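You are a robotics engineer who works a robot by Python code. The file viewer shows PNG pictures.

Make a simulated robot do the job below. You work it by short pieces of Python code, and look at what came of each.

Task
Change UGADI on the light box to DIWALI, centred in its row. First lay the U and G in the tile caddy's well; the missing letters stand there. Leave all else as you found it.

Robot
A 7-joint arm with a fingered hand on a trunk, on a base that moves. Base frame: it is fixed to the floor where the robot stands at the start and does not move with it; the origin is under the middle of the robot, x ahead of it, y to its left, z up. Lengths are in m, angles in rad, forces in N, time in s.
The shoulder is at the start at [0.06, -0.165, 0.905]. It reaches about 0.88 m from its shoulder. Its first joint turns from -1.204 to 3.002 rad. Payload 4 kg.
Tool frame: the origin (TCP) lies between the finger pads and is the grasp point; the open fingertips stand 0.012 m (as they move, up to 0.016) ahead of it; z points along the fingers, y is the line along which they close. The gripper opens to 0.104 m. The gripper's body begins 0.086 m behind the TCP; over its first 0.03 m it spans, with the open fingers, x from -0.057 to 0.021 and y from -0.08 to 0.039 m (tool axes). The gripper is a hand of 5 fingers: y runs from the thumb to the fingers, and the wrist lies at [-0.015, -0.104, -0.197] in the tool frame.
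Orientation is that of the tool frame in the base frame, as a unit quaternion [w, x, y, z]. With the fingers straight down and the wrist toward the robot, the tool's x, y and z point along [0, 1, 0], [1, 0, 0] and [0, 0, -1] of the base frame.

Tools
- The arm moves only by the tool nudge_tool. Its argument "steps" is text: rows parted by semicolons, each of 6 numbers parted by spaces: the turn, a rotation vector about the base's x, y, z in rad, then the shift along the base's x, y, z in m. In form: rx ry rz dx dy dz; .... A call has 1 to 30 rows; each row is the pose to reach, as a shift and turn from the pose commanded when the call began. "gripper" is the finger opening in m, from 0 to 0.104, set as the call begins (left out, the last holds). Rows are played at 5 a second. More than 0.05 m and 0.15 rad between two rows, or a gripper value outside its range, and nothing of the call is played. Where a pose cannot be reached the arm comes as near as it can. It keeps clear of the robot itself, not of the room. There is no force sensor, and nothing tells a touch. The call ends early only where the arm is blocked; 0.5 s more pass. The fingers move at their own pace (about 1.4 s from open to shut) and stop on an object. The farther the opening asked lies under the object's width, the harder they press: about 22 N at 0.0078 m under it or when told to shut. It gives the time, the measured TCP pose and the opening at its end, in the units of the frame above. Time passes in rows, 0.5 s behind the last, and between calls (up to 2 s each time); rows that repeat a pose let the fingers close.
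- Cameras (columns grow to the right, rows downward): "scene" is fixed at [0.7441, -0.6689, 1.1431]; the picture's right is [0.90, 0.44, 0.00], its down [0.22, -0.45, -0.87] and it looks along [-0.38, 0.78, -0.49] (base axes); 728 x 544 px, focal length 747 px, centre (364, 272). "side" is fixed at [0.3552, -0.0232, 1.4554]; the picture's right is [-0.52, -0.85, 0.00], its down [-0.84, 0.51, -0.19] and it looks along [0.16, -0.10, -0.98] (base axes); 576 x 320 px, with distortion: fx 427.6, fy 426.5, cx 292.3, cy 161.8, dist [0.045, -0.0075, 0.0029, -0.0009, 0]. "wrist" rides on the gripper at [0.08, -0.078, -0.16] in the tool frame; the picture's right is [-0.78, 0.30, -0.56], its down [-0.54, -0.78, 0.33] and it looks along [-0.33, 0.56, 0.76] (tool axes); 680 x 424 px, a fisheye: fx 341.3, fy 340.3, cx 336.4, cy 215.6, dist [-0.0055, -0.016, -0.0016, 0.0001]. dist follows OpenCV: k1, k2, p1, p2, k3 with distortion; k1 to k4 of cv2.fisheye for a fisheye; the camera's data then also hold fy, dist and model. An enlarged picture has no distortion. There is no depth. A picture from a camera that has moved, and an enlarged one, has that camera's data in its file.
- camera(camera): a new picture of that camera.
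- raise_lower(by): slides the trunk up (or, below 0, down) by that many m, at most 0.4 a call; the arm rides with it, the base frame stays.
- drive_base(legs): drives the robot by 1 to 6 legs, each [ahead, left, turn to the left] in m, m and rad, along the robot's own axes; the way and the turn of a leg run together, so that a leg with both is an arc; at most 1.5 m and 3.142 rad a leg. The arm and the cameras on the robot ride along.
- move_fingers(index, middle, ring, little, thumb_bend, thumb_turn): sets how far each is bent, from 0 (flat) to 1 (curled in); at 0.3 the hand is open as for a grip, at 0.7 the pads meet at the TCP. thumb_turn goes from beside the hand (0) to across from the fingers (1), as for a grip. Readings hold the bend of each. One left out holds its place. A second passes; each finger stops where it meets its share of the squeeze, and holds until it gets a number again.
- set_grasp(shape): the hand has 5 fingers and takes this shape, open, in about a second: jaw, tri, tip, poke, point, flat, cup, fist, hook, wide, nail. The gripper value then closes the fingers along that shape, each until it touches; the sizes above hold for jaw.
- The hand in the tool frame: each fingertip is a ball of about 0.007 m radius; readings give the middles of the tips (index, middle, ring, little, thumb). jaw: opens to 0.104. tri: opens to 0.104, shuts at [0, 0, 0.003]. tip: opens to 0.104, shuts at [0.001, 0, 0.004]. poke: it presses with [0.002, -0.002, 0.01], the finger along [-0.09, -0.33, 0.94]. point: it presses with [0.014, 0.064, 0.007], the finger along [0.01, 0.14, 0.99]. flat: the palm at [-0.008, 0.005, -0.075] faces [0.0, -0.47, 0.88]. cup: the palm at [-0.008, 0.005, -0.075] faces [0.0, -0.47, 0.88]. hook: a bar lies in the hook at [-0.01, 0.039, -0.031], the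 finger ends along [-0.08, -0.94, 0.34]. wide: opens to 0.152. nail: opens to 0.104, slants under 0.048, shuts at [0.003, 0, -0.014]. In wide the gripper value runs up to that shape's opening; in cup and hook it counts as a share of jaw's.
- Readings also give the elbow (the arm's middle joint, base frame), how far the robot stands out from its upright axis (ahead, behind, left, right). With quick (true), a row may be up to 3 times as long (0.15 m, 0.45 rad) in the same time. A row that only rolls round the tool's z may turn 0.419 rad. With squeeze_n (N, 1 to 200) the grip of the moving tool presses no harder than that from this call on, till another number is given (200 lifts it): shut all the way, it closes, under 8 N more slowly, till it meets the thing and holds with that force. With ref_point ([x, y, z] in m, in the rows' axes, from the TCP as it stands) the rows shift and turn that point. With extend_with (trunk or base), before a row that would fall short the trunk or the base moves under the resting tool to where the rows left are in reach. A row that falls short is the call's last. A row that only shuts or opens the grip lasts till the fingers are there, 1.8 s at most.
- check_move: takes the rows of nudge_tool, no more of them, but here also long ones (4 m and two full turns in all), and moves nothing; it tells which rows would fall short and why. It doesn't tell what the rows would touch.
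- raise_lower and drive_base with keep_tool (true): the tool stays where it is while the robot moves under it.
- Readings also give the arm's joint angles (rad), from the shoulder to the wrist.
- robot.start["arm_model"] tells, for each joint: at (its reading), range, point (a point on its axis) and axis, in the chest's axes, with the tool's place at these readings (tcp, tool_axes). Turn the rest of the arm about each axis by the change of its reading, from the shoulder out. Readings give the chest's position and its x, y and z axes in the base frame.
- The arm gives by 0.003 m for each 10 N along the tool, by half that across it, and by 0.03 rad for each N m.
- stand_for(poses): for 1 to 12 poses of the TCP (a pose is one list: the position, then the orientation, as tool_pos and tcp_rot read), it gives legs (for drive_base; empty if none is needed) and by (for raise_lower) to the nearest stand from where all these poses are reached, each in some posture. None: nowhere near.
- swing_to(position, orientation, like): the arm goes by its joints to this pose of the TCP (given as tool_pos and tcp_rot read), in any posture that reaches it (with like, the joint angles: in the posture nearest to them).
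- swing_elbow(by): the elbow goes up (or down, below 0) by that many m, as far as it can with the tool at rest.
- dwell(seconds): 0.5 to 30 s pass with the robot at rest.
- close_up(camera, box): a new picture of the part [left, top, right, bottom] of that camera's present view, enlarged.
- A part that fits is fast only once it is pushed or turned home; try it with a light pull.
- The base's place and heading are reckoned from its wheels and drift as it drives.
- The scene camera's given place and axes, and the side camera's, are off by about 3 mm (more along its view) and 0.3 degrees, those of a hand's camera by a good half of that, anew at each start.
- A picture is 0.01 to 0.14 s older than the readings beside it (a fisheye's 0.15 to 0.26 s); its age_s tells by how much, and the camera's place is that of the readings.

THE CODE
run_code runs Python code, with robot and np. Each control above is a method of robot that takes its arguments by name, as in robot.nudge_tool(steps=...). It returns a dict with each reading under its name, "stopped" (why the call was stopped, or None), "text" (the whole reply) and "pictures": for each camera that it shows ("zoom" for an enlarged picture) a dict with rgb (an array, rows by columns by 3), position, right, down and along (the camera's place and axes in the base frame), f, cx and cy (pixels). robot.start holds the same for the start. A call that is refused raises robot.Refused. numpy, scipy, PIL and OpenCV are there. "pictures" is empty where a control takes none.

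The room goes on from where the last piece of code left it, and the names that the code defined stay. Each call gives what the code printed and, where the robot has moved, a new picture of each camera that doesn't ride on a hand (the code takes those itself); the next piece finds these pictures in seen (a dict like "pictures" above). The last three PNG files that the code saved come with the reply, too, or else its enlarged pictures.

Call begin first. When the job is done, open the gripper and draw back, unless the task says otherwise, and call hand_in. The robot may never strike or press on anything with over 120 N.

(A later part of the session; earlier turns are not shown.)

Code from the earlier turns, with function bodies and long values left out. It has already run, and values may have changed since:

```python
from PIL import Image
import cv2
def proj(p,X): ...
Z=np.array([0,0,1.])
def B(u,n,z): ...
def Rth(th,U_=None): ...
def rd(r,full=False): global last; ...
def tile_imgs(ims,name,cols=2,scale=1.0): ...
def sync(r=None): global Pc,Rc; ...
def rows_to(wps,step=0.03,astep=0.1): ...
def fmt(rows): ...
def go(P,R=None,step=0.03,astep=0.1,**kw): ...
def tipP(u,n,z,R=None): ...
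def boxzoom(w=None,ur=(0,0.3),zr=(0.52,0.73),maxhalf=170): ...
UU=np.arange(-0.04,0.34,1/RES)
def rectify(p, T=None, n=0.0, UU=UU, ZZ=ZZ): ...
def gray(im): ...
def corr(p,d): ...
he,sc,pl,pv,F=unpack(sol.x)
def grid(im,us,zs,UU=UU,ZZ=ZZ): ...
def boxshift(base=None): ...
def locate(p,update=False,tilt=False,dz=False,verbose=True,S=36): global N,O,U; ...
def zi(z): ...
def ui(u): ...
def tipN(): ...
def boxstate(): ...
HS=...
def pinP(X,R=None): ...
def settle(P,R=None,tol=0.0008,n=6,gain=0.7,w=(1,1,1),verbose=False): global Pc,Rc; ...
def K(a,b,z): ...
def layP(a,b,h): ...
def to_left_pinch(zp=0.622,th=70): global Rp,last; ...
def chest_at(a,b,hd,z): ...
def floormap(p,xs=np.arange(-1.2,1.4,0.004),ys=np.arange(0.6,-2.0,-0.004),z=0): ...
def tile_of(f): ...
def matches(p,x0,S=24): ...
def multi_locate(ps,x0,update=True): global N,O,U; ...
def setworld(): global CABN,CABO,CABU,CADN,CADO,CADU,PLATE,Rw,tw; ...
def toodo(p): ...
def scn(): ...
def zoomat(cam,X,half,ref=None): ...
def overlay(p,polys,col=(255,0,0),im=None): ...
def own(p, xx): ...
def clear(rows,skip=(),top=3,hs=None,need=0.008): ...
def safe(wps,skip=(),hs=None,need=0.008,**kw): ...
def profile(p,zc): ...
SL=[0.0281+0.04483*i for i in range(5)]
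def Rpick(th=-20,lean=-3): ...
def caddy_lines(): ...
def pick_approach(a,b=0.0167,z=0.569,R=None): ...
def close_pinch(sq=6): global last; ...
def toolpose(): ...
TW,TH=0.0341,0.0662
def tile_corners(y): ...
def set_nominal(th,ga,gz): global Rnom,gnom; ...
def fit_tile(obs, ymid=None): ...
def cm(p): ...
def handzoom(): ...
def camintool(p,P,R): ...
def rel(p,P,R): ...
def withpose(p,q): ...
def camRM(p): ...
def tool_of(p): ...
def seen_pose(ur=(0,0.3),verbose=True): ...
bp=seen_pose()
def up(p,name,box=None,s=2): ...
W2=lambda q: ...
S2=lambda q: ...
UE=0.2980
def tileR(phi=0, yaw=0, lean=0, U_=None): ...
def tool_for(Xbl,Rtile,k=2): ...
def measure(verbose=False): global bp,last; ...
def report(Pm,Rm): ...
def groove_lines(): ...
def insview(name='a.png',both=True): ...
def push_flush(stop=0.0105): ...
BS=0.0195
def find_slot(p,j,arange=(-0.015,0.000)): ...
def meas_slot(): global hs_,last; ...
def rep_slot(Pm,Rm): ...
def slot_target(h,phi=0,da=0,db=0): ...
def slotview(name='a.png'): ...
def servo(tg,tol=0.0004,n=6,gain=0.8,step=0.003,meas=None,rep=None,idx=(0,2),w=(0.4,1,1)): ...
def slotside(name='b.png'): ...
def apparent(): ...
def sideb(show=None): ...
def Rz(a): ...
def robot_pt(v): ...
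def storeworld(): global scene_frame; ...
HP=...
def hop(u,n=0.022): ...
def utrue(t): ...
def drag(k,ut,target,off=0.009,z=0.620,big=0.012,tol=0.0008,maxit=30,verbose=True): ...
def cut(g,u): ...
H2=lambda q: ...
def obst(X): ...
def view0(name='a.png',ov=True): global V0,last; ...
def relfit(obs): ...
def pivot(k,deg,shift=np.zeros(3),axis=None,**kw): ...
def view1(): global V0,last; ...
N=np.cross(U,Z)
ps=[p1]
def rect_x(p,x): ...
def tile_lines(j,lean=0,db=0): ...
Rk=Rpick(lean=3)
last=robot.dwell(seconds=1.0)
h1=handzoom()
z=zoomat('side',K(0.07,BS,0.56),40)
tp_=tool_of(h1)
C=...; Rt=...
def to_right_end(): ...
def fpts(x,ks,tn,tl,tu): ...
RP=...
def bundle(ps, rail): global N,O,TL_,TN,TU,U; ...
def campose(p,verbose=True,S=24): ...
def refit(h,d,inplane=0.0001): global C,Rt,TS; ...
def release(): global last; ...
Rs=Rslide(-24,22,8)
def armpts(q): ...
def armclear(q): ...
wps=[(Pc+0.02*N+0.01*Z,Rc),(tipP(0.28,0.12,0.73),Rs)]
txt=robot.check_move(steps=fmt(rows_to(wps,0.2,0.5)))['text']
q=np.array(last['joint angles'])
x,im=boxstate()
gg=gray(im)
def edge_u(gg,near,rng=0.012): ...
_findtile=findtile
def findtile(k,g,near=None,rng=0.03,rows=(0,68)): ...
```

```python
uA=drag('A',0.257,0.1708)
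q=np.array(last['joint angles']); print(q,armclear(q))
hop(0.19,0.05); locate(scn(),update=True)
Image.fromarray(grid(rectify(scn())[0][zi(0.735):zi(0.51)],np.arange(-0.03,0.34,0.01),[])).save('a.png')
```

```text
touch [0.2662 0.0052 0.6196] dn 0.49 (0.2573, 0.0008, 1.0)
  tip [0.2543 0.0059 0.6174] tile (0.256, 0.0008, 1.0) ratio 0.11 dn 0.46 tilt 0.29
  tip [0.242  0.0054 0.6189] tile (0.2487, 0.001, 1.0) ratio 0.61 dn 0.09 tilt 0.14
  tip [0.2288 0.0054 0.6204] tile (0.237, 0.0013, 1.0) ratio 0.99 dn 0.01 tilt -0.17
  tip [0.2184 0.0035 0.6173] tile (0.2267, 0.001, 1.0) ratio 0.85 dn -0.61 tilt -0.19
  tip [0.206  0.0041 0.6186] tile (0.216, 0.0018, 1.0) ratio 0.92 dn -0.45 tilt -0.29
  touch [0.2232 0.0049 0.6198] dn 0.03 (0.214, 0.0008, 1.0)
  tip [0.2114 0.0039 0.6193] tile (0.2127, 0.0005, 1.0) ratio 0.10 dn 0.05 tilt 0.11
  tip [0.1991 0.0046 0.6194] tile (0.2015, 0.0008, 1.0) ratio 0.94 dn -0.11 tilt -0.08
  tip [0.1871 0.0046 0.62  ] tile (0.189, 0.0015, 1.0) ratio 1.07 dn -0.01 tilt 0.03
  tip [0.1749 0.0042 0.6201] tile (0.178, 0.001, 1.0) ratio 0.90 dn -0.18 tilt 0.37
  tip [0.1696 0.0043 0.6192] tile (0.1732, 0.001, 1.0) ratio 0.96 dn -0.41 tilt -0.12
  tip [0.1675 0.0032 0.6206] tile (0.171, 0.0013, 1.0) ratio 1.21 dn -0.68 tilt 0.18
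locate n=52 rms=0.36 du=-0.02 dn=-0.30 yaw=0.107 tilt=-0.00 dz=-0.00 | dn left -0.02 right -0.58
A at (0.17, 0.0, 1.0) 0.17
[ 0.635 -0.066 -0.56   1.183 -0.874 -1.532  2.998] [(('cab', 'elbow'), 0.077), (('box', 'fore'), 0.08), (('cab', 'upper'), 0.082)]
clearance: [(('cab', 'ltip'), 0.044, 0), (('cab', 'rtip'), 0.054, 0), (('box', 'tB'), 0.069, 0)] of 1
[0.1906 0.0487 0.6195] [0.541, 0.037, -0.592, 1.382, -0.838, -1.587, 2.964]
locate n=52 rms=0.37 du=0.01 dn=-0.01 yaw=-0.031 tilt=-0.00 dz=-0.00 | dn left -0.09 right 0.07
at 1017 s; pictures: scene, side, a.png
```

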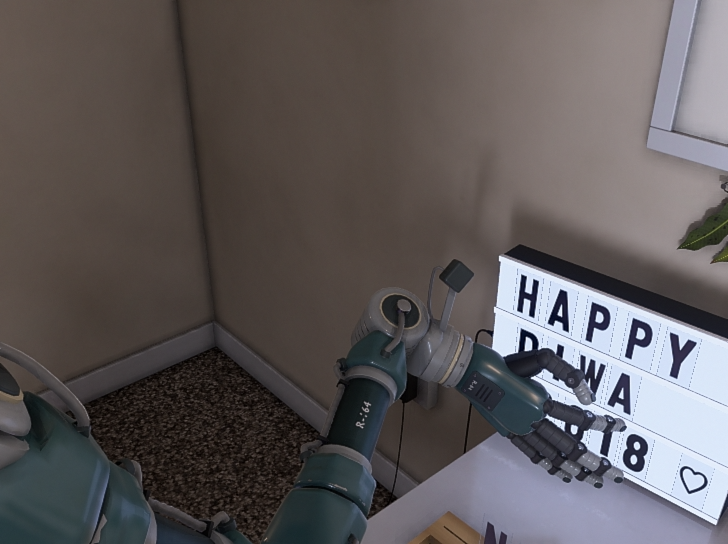

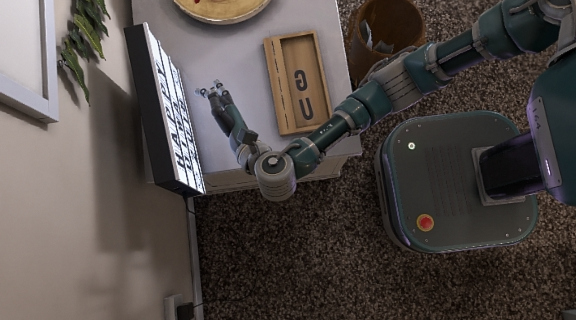

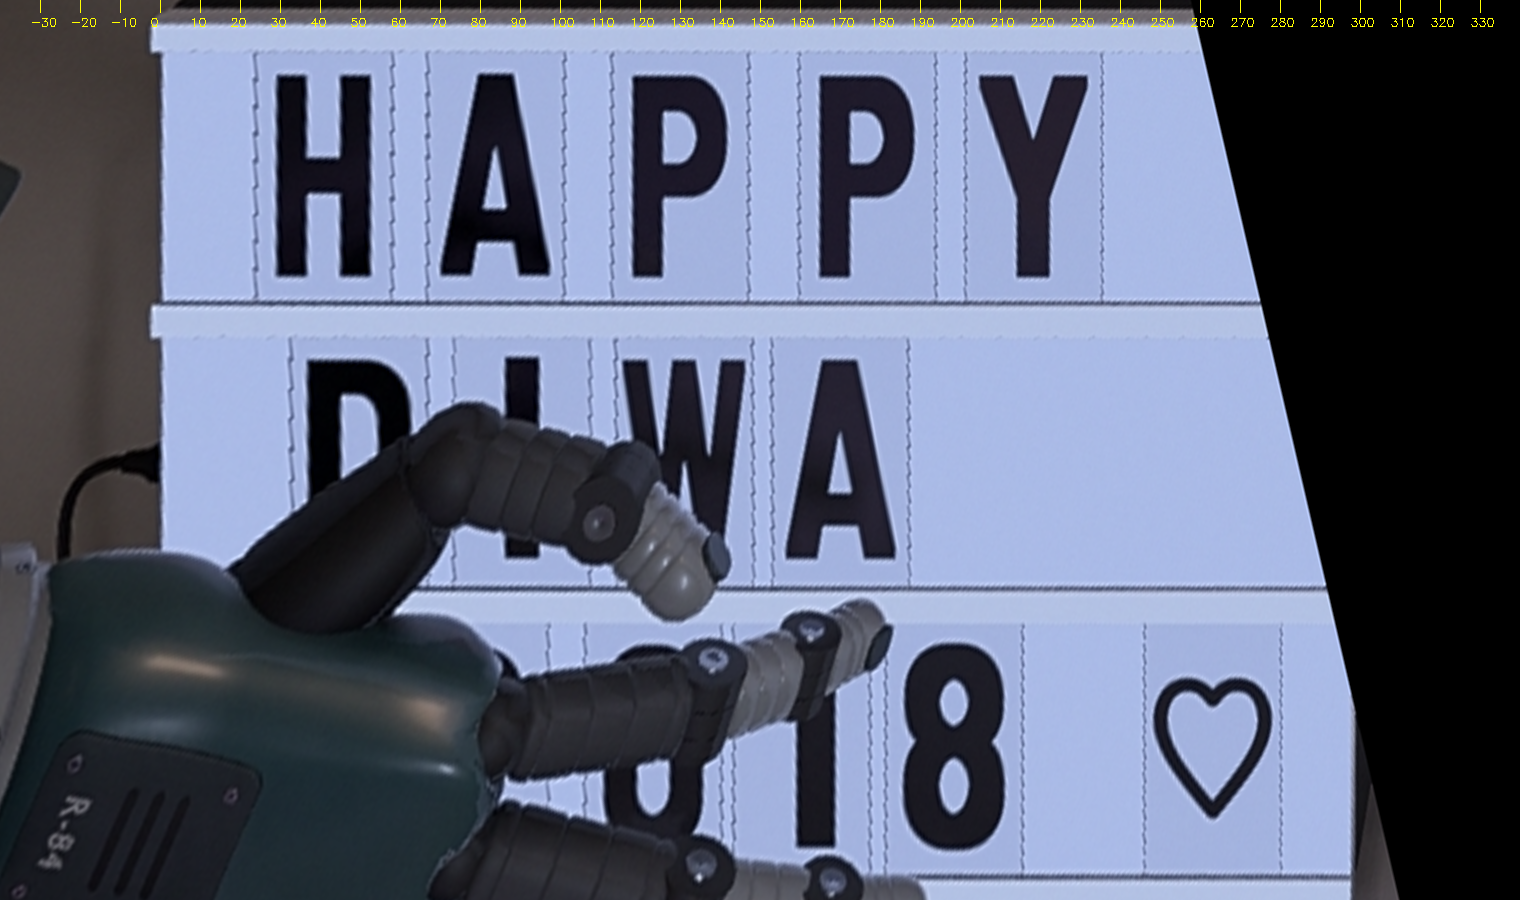

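```python
def pad_to_pinch():
    global last
    safe([(tipP(0.26,0.07,0.66),Rs),(tipP(0.28,0.12,0.73),Rs)],hs=HP,need=0.02,step=0.02)
    clear([(Pc,Rc)],hs=HS+[('topen',(0,-0.068,0.002),0.008)],need=0.03)
    robot.nudge_tool(steps='0 0 0 0 0 0',squeeze_n=200); robot.set_grasp(shape='tip'); robot.dwell(seconds=2.5); robot.nudge_tool(steps='0 0 0 0 0 0',gripper=0.012); last=robot.dwell(seconds=2.0); sync()
    wps=[(B(0.26,0.16,0.76),Rth(-10))]
    txt=robot.check_move(steps=fmt(rows_to(wps,0.2,0.5)))['text']; assert txt.startswith('every'),txt
    safe(wps,need=0.03,astep=0.08); rd(last,True); print(armclear(np.array(last['joint angles'])))
pad_to_pinch()
```

```text
clearance: [(('cab', 'ltip'), 0.058, 0), (('cab', 'rtip'), 0.067, 0), (('box', 'tB'), 0.071, 0)] of 6
t=1019.3 B=[0.2196 0.0937 0.7314] err(mm u,n,z)=[-0.8 -1.9 -3.8] aerr=0.005 gap=0.0481
clearance: [(('box', 'topen'), 0.059, 0), (('box', 'ttip'), 0.077, 0), (('box', 'itip'), 0.086, 0)] of 1
clearance: [(('box', 'ttip'), 0.079, 0), (('box', 'itip'), 0.086, 0), (('box', 'tIP'), 0.092, 0)] of 24
t=1033.7 B=[0.2624 0.1637 0.7607] err(mm u,n,z)=[2.4 3.7 0.7] aerr=0.006 gap=0.0124
t=1033.7 pos=[0.746, -0.1151, 0.7605] B=[0.2624 0.1637 0.7607] gap=0.0124 stopped=None
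 bend=[0.65, 0.93, 0.95, 0.96, 0.65, 1.0] tips=[[0.0009, 0.0125, 0.004], [-0.0091, -0.0048, -0.0471], [-0.0247, -0.0071, -0.0545], [-0.0357, -0.0085, -0.062], [0.0004, -0.0139, 0.0032]]
 q=[0.808, 1.11, -0.469, 1.831, 1.255, -1.353, 0.408] elbow=[0.7747, -0.522, 0.8193] base=[0.2766, -0.5273, 1.2] chest=[0.2797, -0.5248, 0.9185]
[(('plate', 'elbow'), 0.186), (('plate', 'upper'), 0.191), (('plate', 'fore'), 0.206)]
at 1034 s; pictures: scene, side
```

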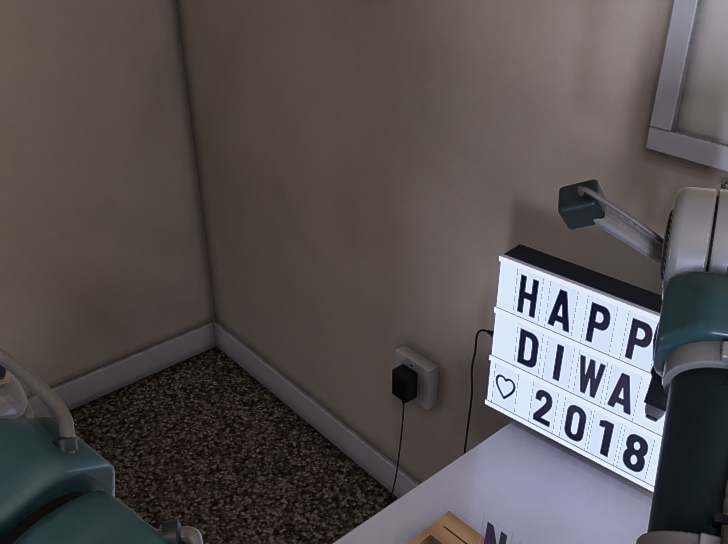

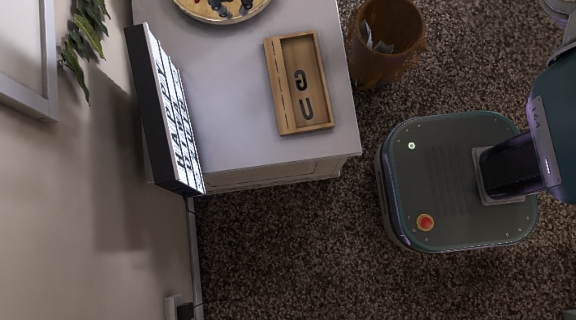

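```python
r=robot.swing_elbow(by=0.1); rd(r,True); sync()
def regviews():
    global ps,last
    ps=[]
    for X,R in [(B(0.27,0.17,0.73),Rth(-10)),(B(0.25,0.13,0.68),Rth(-20))]:
        safe([(X,R)],need=0.03,quiet=True); last=robot.dwell(seconds=0.5); ps.append(corr(boxzoom(),he))
regviews()
def above(j):
    global Rk,last
    Rk=Rpick(lean=0)
    wps=[(pinP(K(SL[j]+0.02,0.0,0.68),Rk),Rk),(pinP(K(SL[j]+0.011,BS,0.62),Rk),Rk)]
    txt=robot.check_move(steps=fmt(rows_to(wps+[(pinP(K(SL[j]+0.011,BS,0.569),Rk),Rk)],0.2,0.5)))['text']; assert txt.startswith('every'),txt
    safe(wps); last=robot.dwell(seconds=0.5); s=SL[j]; print(last['joint angles'],armclear(np.array(last['joint angles'])))
    z1=zoomat('side',K(s,BS,0.56),20); z3=zoomat('wrist',K(s,BS,0.56),55)
    tile_imgs([cv2.resize(overlay(z1,tile_lines(j)),None,fx=2,fy=2),overlay(z3,tile_lines(j))],'a.png',2,0.9)
above(2)
```

```text
t=1035.2 pos=[0.7463, -0.1148, 0.7601] B=[0.2626 0.1633 0.7603] gap=0.0124 stopped=None
 bend=[0.65, 0.93, 0.95, 0.96, 0.65, 1.0] tips=[[0.0009, 0.0125, 0.004], [-0.0091, -0.0048, -0.0471], [-0.0247, -0.0071, -0.0545], [-0.0357, -0.0085, -0.062], [0.0004, -0.0139, 0.0032]]
 q=[1.326, 1.292, -1.183, 1.829, 1.424, -1.075, 0.475] elbow=[0.7919, -0.5437, 0.9033] base=[0.2765, -0.5273, 1.2] chest=[0.2797, -0.5246, 0.9215]
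clearance: [(('box', 'iPIP'), 0.13, 1), (('box', 'iDIP'), 0.133, 0), (('box', 'mPIP'), 0.141, 0)] of 2
clearance: [(('box', 'iPIP'), 0.086, 2), (('box', 'mMCP'), 0.09, 2), (('box', 'iMCP'), 0.092, 2)] of 3
clearance: [(('tiles', 'itip'), 0.029, 5), (('tiles', 'ttip'), 0.03, 5), (('tiles', 'rPIP'), 0.043, 5)] of 6
t=1039.8 B=[0.2091 0.2227 0.6245] err(mm u,n,z)=[-3.3 -0.1  1. ] aerr=0.010 gap=0.0124
[0.965, 1.408, -1.276, 2.03, 1.171, -0.63, 0.798] [(('tiles', 'fore'), 0.191), (('plate', 'fore'), 0.192), (('caddy', 'fore'), 0.223)]
at 1040 s; pictures: scene, side
```

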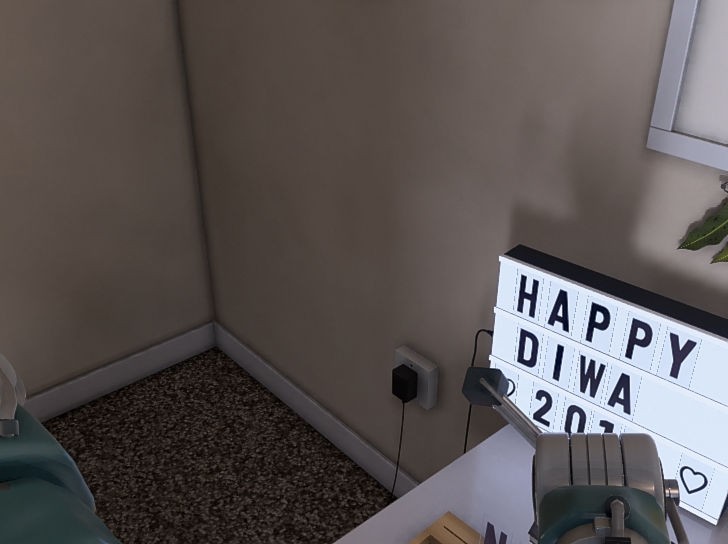

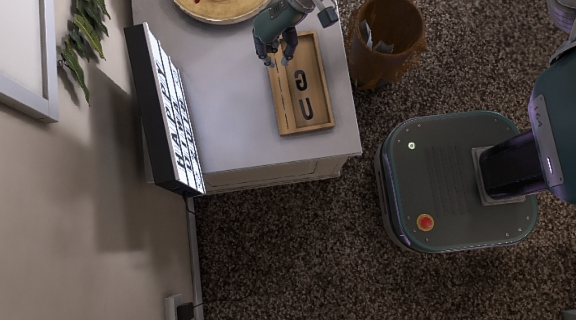

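```python
def slotlook(j):
    s=SL[j]; z1=zoomat('side',K(s,BS,0.56),20); z3=zoomat('wrist',K(s,BS,0.56),55)
    a=cv2.resize(overlay(z1,tile_lines(j)),None,fx=2,fy=2); b=overlay(z3,tile_lines(j)); c=np.zeros((680,1152+680,3),np.uint8); c[:640,:1152]=a; c[:,1152:]=b
    Image.fromarray((255*(c/255.)**0.7).astype(np.uint8)).save('d.png')
slotlook(2)
```

```text
at 1040 s; pictures: d.png
```

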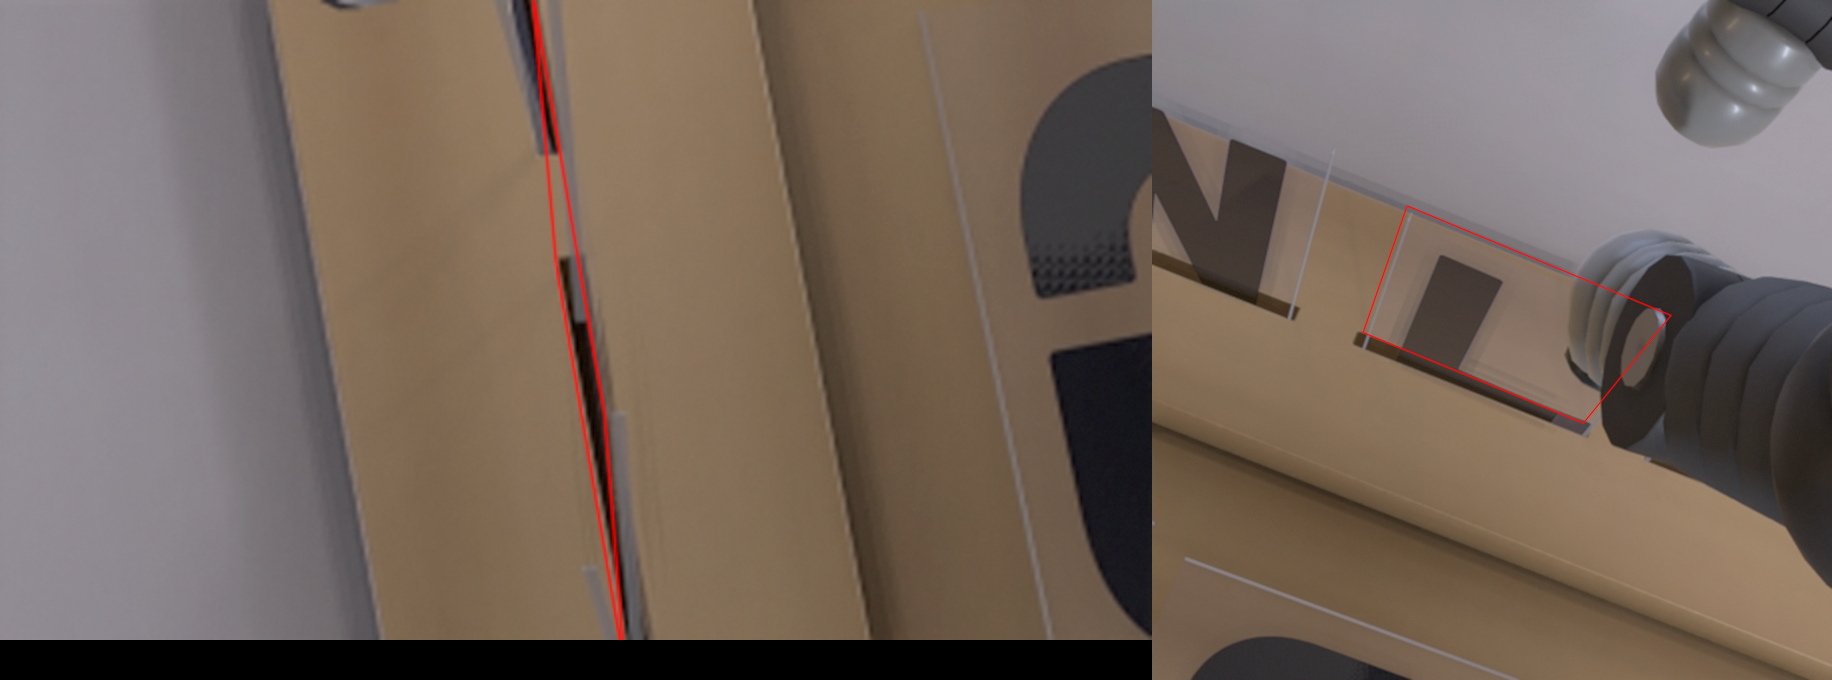

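```python
Rk=Rpick(lean=0)
pick_approach(SL[2]+0.0117,b=BS+0.001); last=robot.dwell(seconds=0.5); h0=handzoom(); Image.fromarray(h0['rgb']).save('c.png')
close_pinch()
go(Pc+0.02*Z,step=0.004,quiet=True); go(Pc+0.06*Z,step=0.015,quiet=True); last=robot.dwell(seconds=1.0)
def tileshots():
    global h1,z,C,Rt,tp_
    h1=handzoom(); up(h1,'a.png',(100,180,680,620))
    set_nominal(-20,0.011,TH/2-0.0135); C,Rt=tile_corners(np.zeros(6)); Pm,Rm=tp_=tool_of(h1); print(np.round((proj(h1,Pm+C@Rm.T)-[100,180])*2))
    z=zoomat('side',Pm+Rm@C.mean(0),25); Image.fromarray((255*(z['rgb']/255.)**0.6).astype(np.uint8)).resize((1152,640),Image.BICUBIC).save('b.png'); print(np.round(2*proj(z,Pm+C@Rm.T)))
tileshots()
```

```text
[ 1.  -1.2 -0.1]
[ 0.1  0.1 -0.6]
pinch at [0.1294 0.0204 0.5696]
[0.0019, 0.004, 0.004] [0.0004, -0.0066, 0.0031] 0.0
[[ 285.   31.]
 [1018.  333.]
 [ 128.  517.]
 [ 692.  745.]]
[[597. 347.]
 [535. -21.]
 [616. 637.]
 [559. 293.]]
at 1053 s; pictures: scene, side, c.png, a.png, b.png
```

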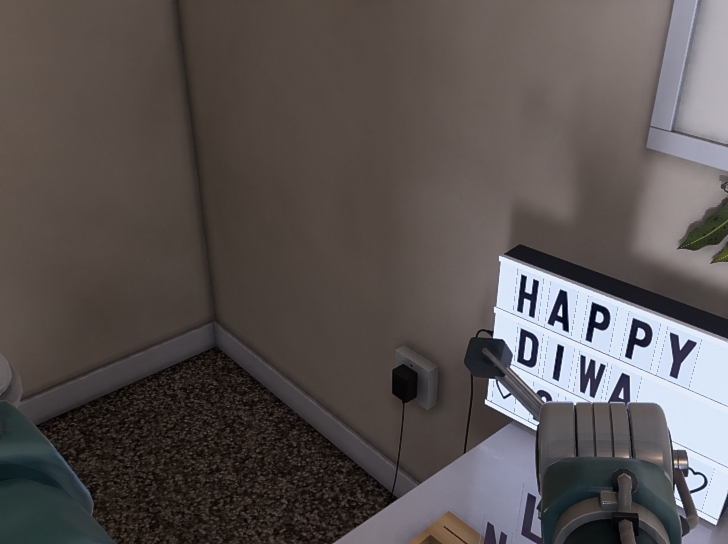

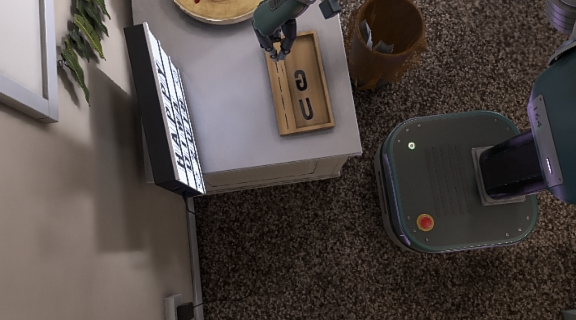

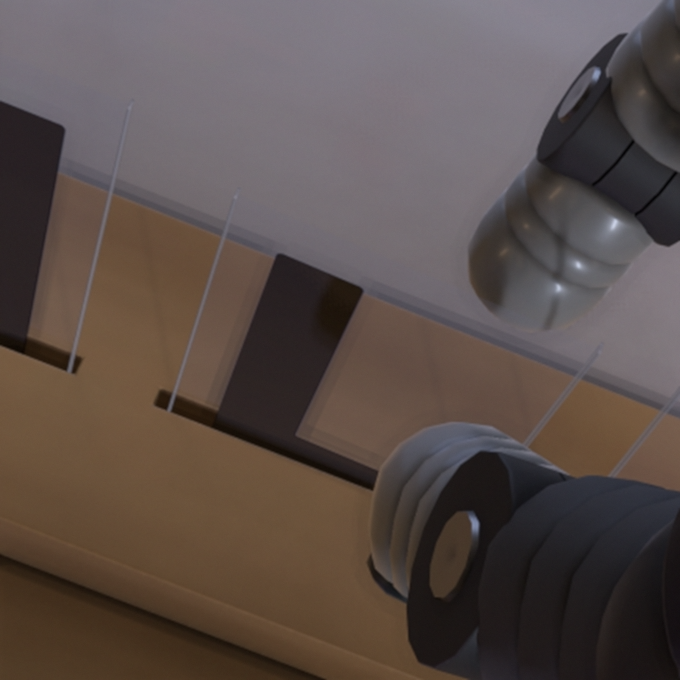

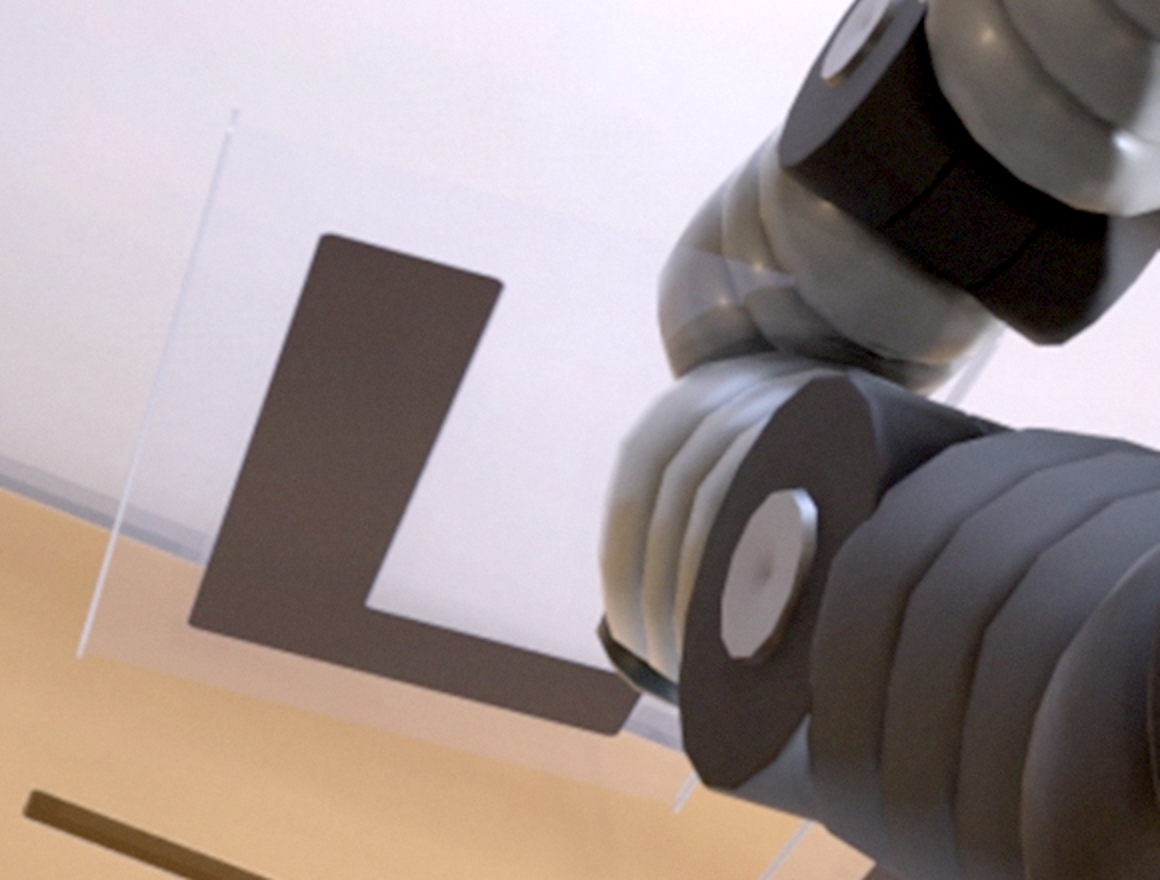

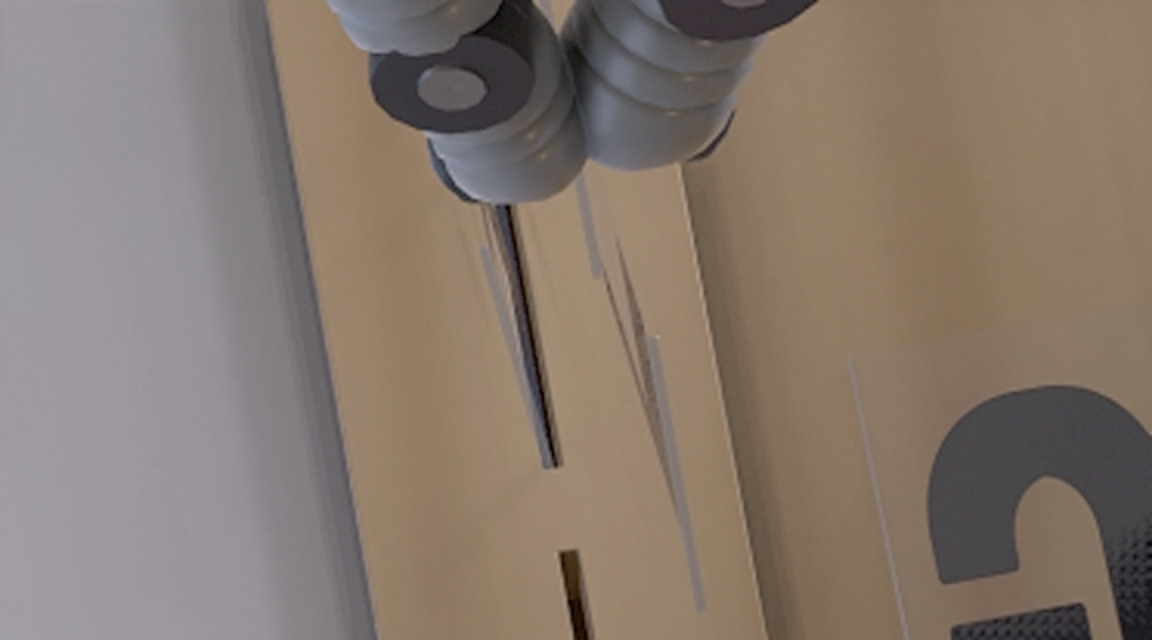

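```python
C,Rt=fit_tile([(h1,tp_,{0:W2((235,115)),1:W2((995,341)),2:W2((82,652)),3:W2((680,806))},1.5),(z,tp_,{0:H2((655,337)),2:H2((702,610)),3:H2((597,277))},1.0)])
TS=[('tile',c,0.001) for c in C]
to_right_end(); print(armclear(np.array(last['joint angles'])))
servo(tool_for(B(UE+0.008,0.0012,0.5915),tileR(6)),tol=0.0007); h=insview(); base=boxshift()
def railcrop(h,name='b.png'):
    im=cv2.resize(h['rgb'][60:600,0:400],None,fx=3,fy=3,interpolation=cv2.INTER_CUBIC); Image.fromarray(im).save(name)
    print(np.round((proj(h,np.array([B(*r_) for r_ in RP]))-[0,60])*3).tolist()); Pm,Rm=tool_of(bp); print(np.round((proj(h,Pm+C@Rm.T)-[0,60])*3).tolist())
railcrop(h)
```

```text
res [-0.9  1.9  1.4 -1.4  0.3 -1.1 -0.7  0.4 -0.   0.  -0.  -0.7  0.3 -0.7
  0.6  1.3 -0.7  0.6 -0.8  0.3  0.6  0.1 -0.5  0.1]
rot about tile (right, back, up) deg [-2.75 -0.83  6.85] shift [-0.45 -1.84 -0.05] offs [-0.   0.  -0.   0.4 -0.5  0.2]
clearance: [(('wall', 'mMCP'), 0.018, 11), (('wall', 'iMCP'), 0.019, 11), (('box', 'tile'), 0.025, 11)] of 12
t=1058.2 B=[ 0.3596 -0.0011  0.6425] err(mm u,n,z)=[ 0.  -1.7 -2.2] aerr=0.007 gap=0.0
[1.236, 0.752, -1.107, 0.599, 1.89, -0.942, -0.297]
campose n=42 rms=1.10 [-0.9  0.9  1.  -0.4  0.2  0.5]
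  TL [330.8   1.  655.5] BL [323.5   1.  589.7] BR [357.4   0.8 586. ] pinch [357.8  -0.9 639.1]
[(('wall', 'fore'), 0.108), (('statue', 'fore'), 0.11), (('box', 'fore'), 0.15)]

servo 3  TL [312.5   1.  656.8] BL [305.4   0.7 591. ] BR [339.3   0.8 587.4] pinch [339.6  -0.7 640.5]
[[408.0, 1483.0], [312.0, 346.0], [381.0, 1568.0], [390.0, 1659.0], [275.0, 438.0], [290.0, 598.0]]
[[897.0, 573.0], [2287.0, 964.0], [627.0, 1530.0], [1705.0, 1817.0]]
at 1063 s; pictures: scene, side, a.png, b.png
```

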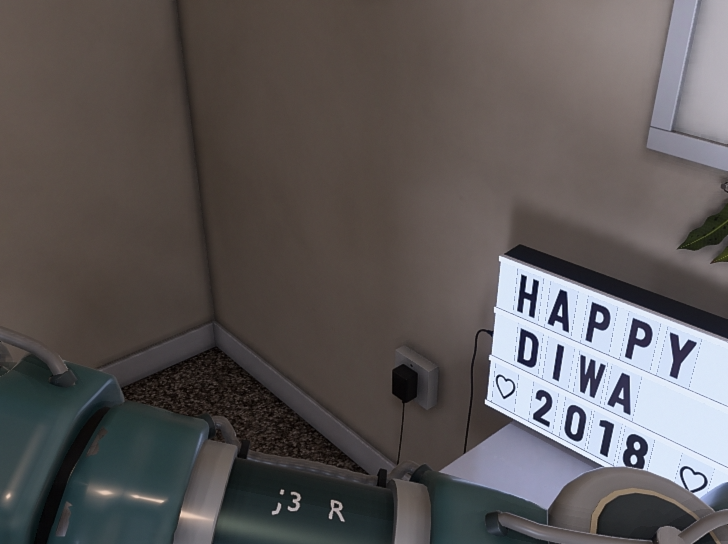

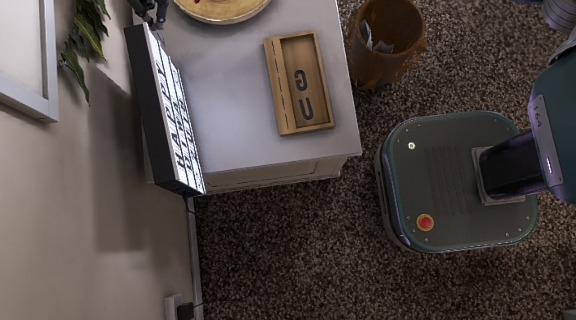

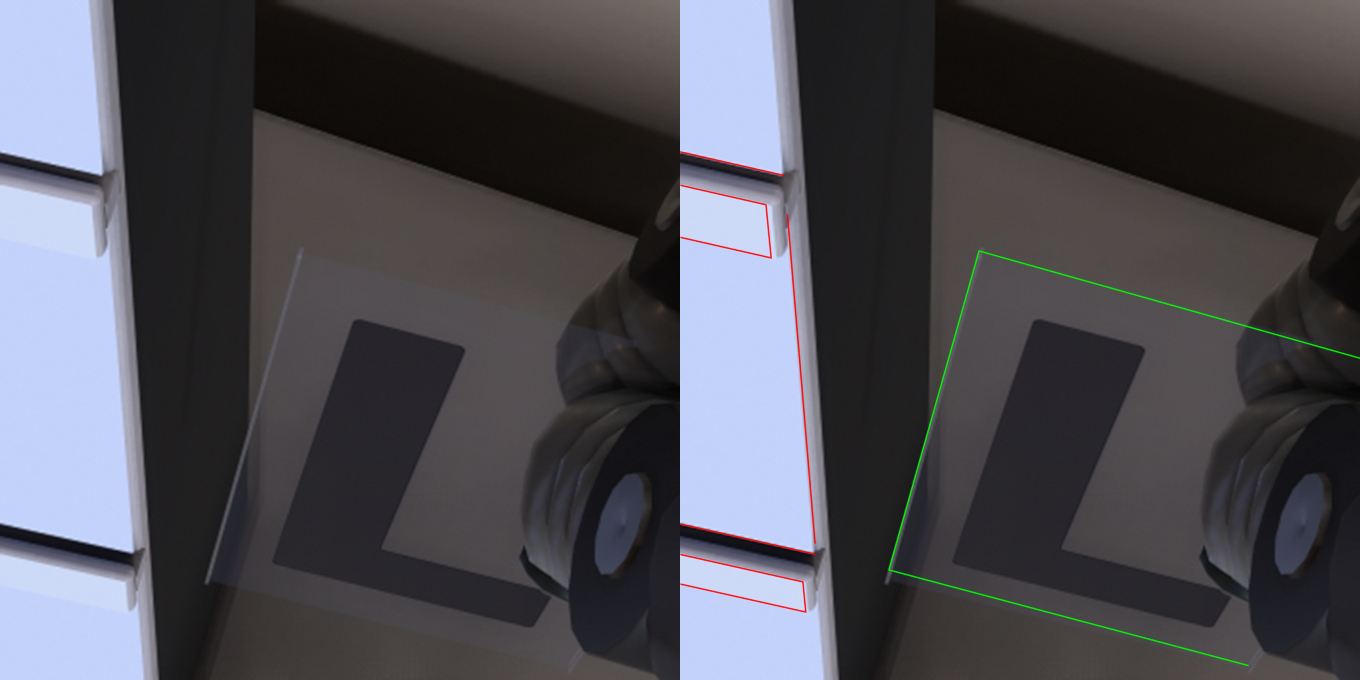

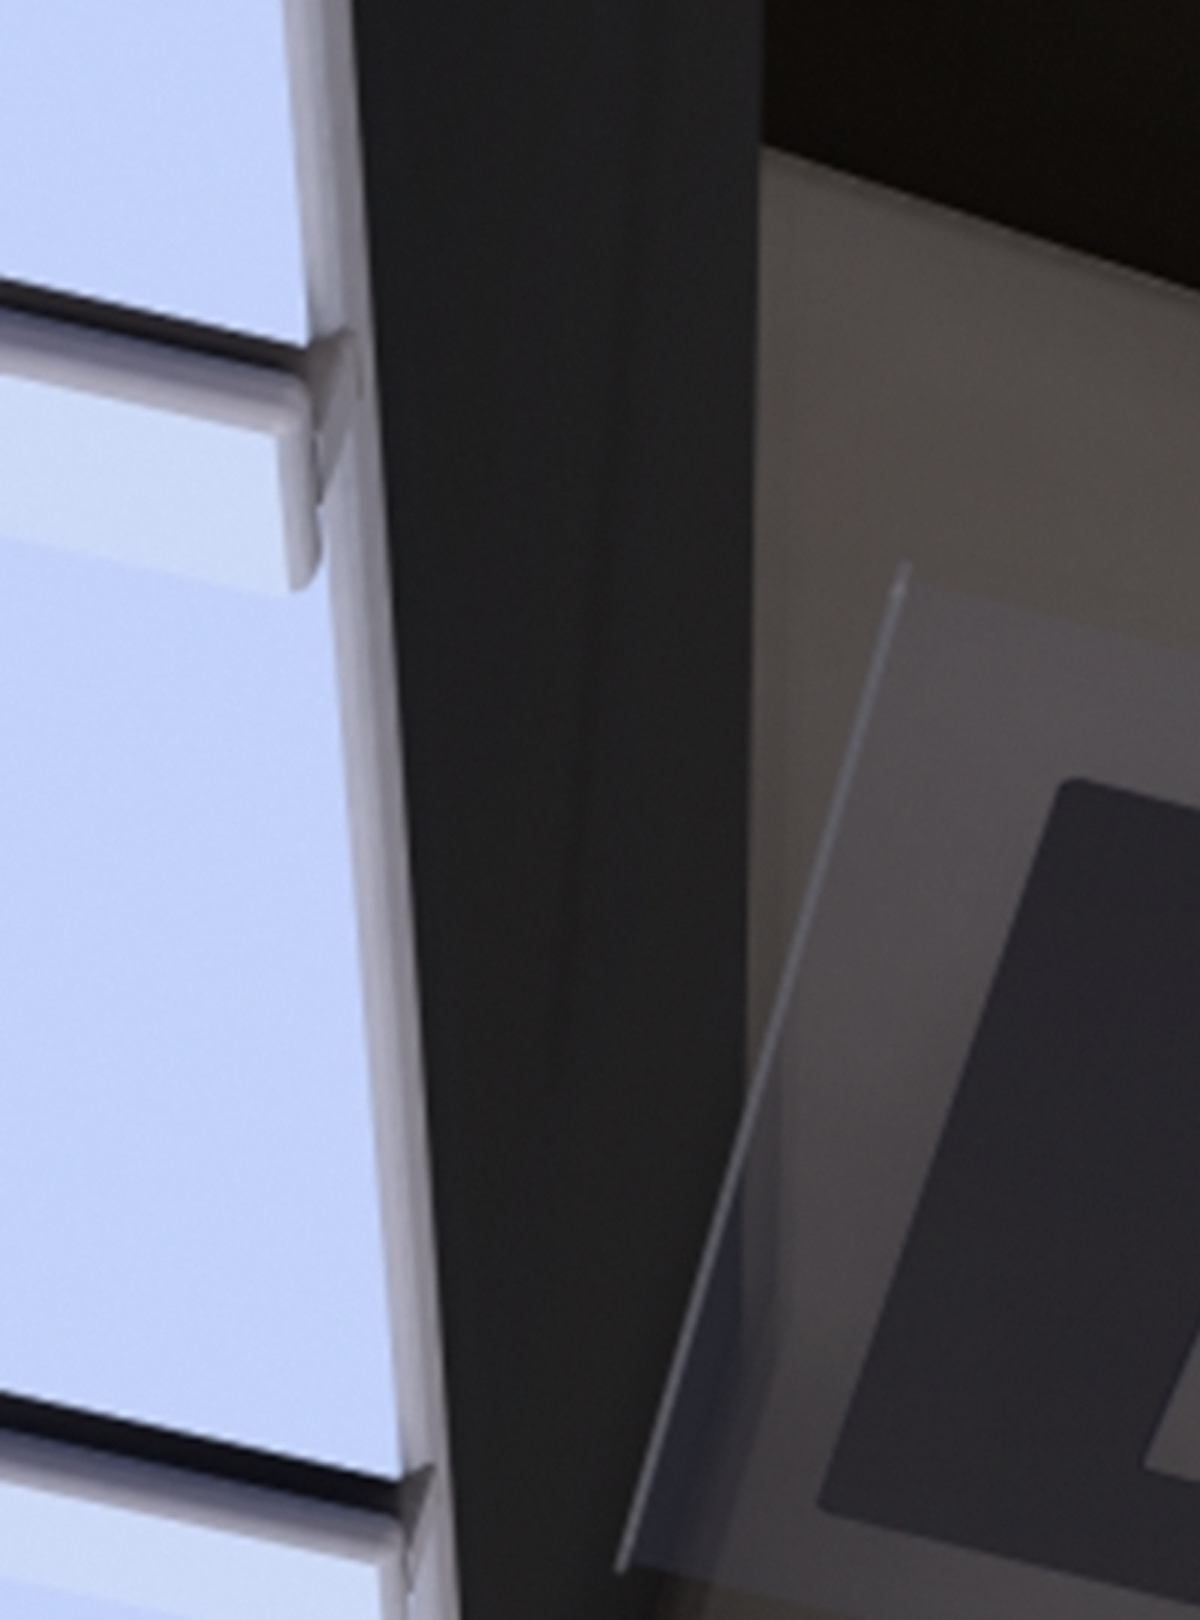

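```python
refit(h,{0:(301,252.3),2:(208,579.7),3:(573,667)})
servo(tool_for(B(UE+0.003,0.0012,0.5915),tileR(6)),n=3)
servo(tool_for(B(UE-0.0037,0.001,0.5913),tileR(6)),n=3); h=insview('b.png')
servo(tool_for(B(UE-0.0038,0.0001,0.5905),tileR(6)),n=4); h=insview('a.png'); print(boxshift(base))
```

```text
refit [-0.71 -0.12  1.36] [0.09 0.45 0.02] res [-0.5 -0.   0.6  0.1 -1.3 -0.1]

servo 2  TL [308.6   1.4 657.7] BL [301.9   1.5 591.8] BR [335.8   1.6 588.3] pinch [335.7   0.2 641.4]

servo 3  TL [301.7   1.4 657.1] BL [294.7   1.6 591.3] BR [328.7   1.6 587.7] pinch [328.7   0.1 640.8]

servo 4  TL [301.5  -0.4 656.5] BL [294.4   0.  590.7] BR [328.3   0.  587. ] pinch [328.5  -1.6 640.1]
[array([-0., -0.], dtype=float32), array([ 0., -0.], dtype=float32)]
at 1075 s; pictures: scene, side, b.png, a.png
```

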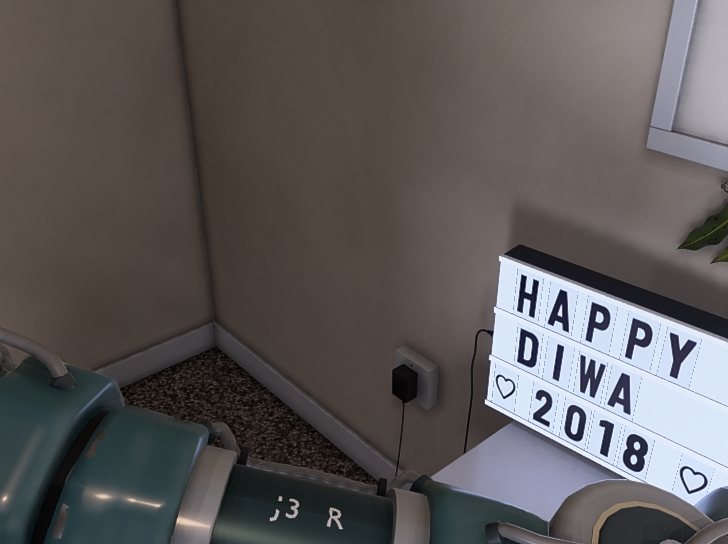

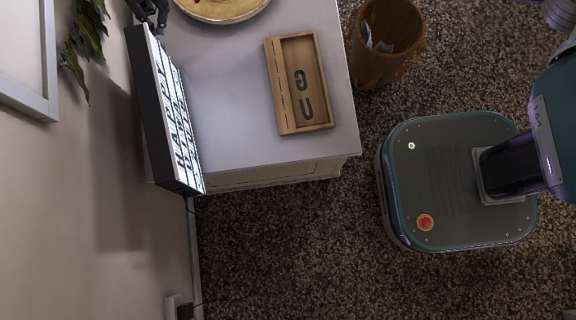

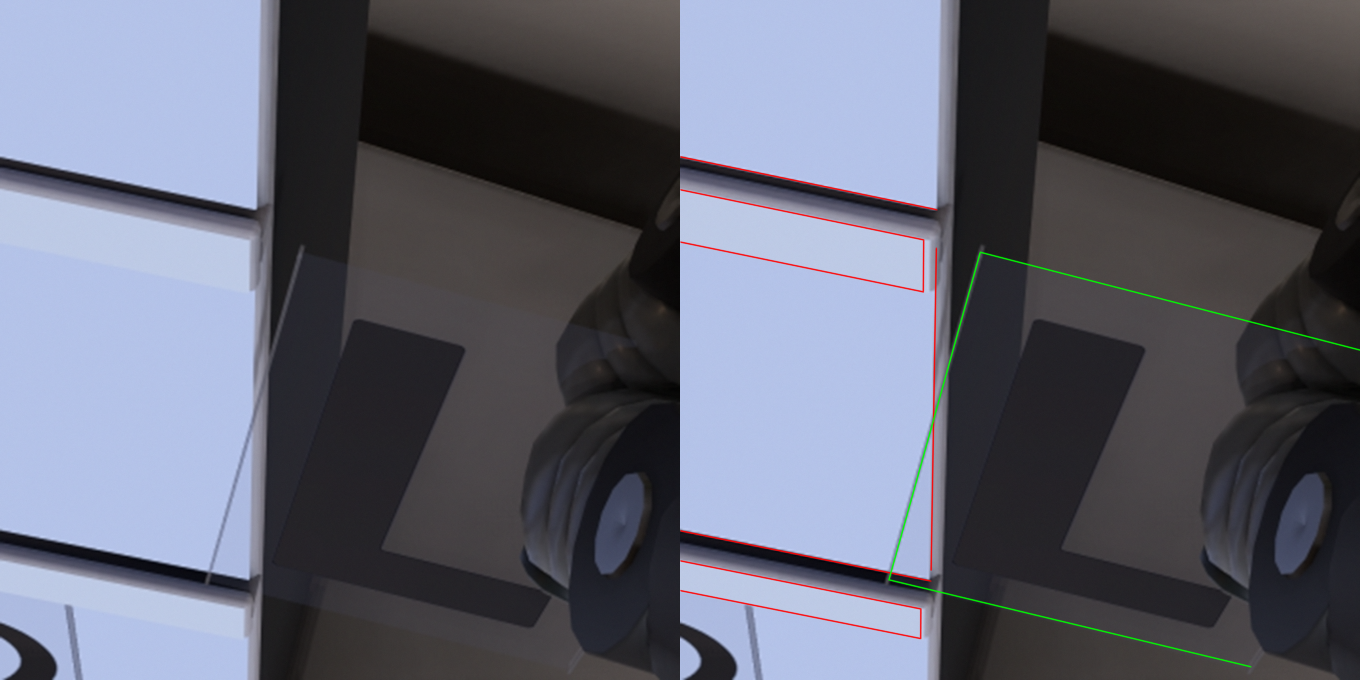

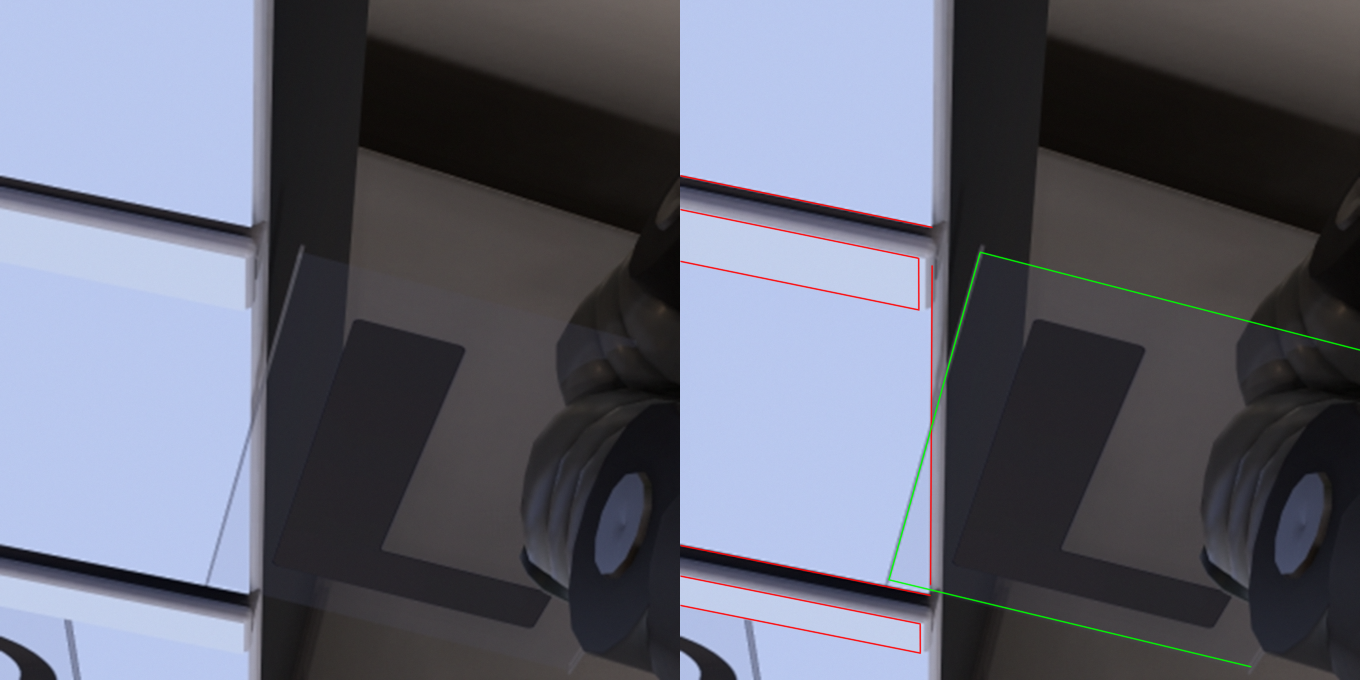

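```python
servo(tool_for(B(UE-0.004,0.0,0.5877),tileR(6)),n=2); h=insview('b.png')
servo(tool_for(B(UE-0.004,0.0001,0.5874),tileR(4.8)),n=4); h=insview('a.png'); print(boxshift(base))
```

```text
servo 2  TL [302.   -0.6 654. ] BL [294.7  -0.9 588.2] BR [328.6  -0.9 584.5] pinch [328.9  -2.  637.6]

servo 4  TL [299.5  -0.3 653.4] BL [294.   -0.  587.5] BR [328.   -0.  584.6] pinch [326.9  -1.6 637.7]
[array([-0., -0.], dtype=float32), array([-0., -0.], dtype=float32)]
at 1083 s; pictures: scene, side, b.png, a.png
```

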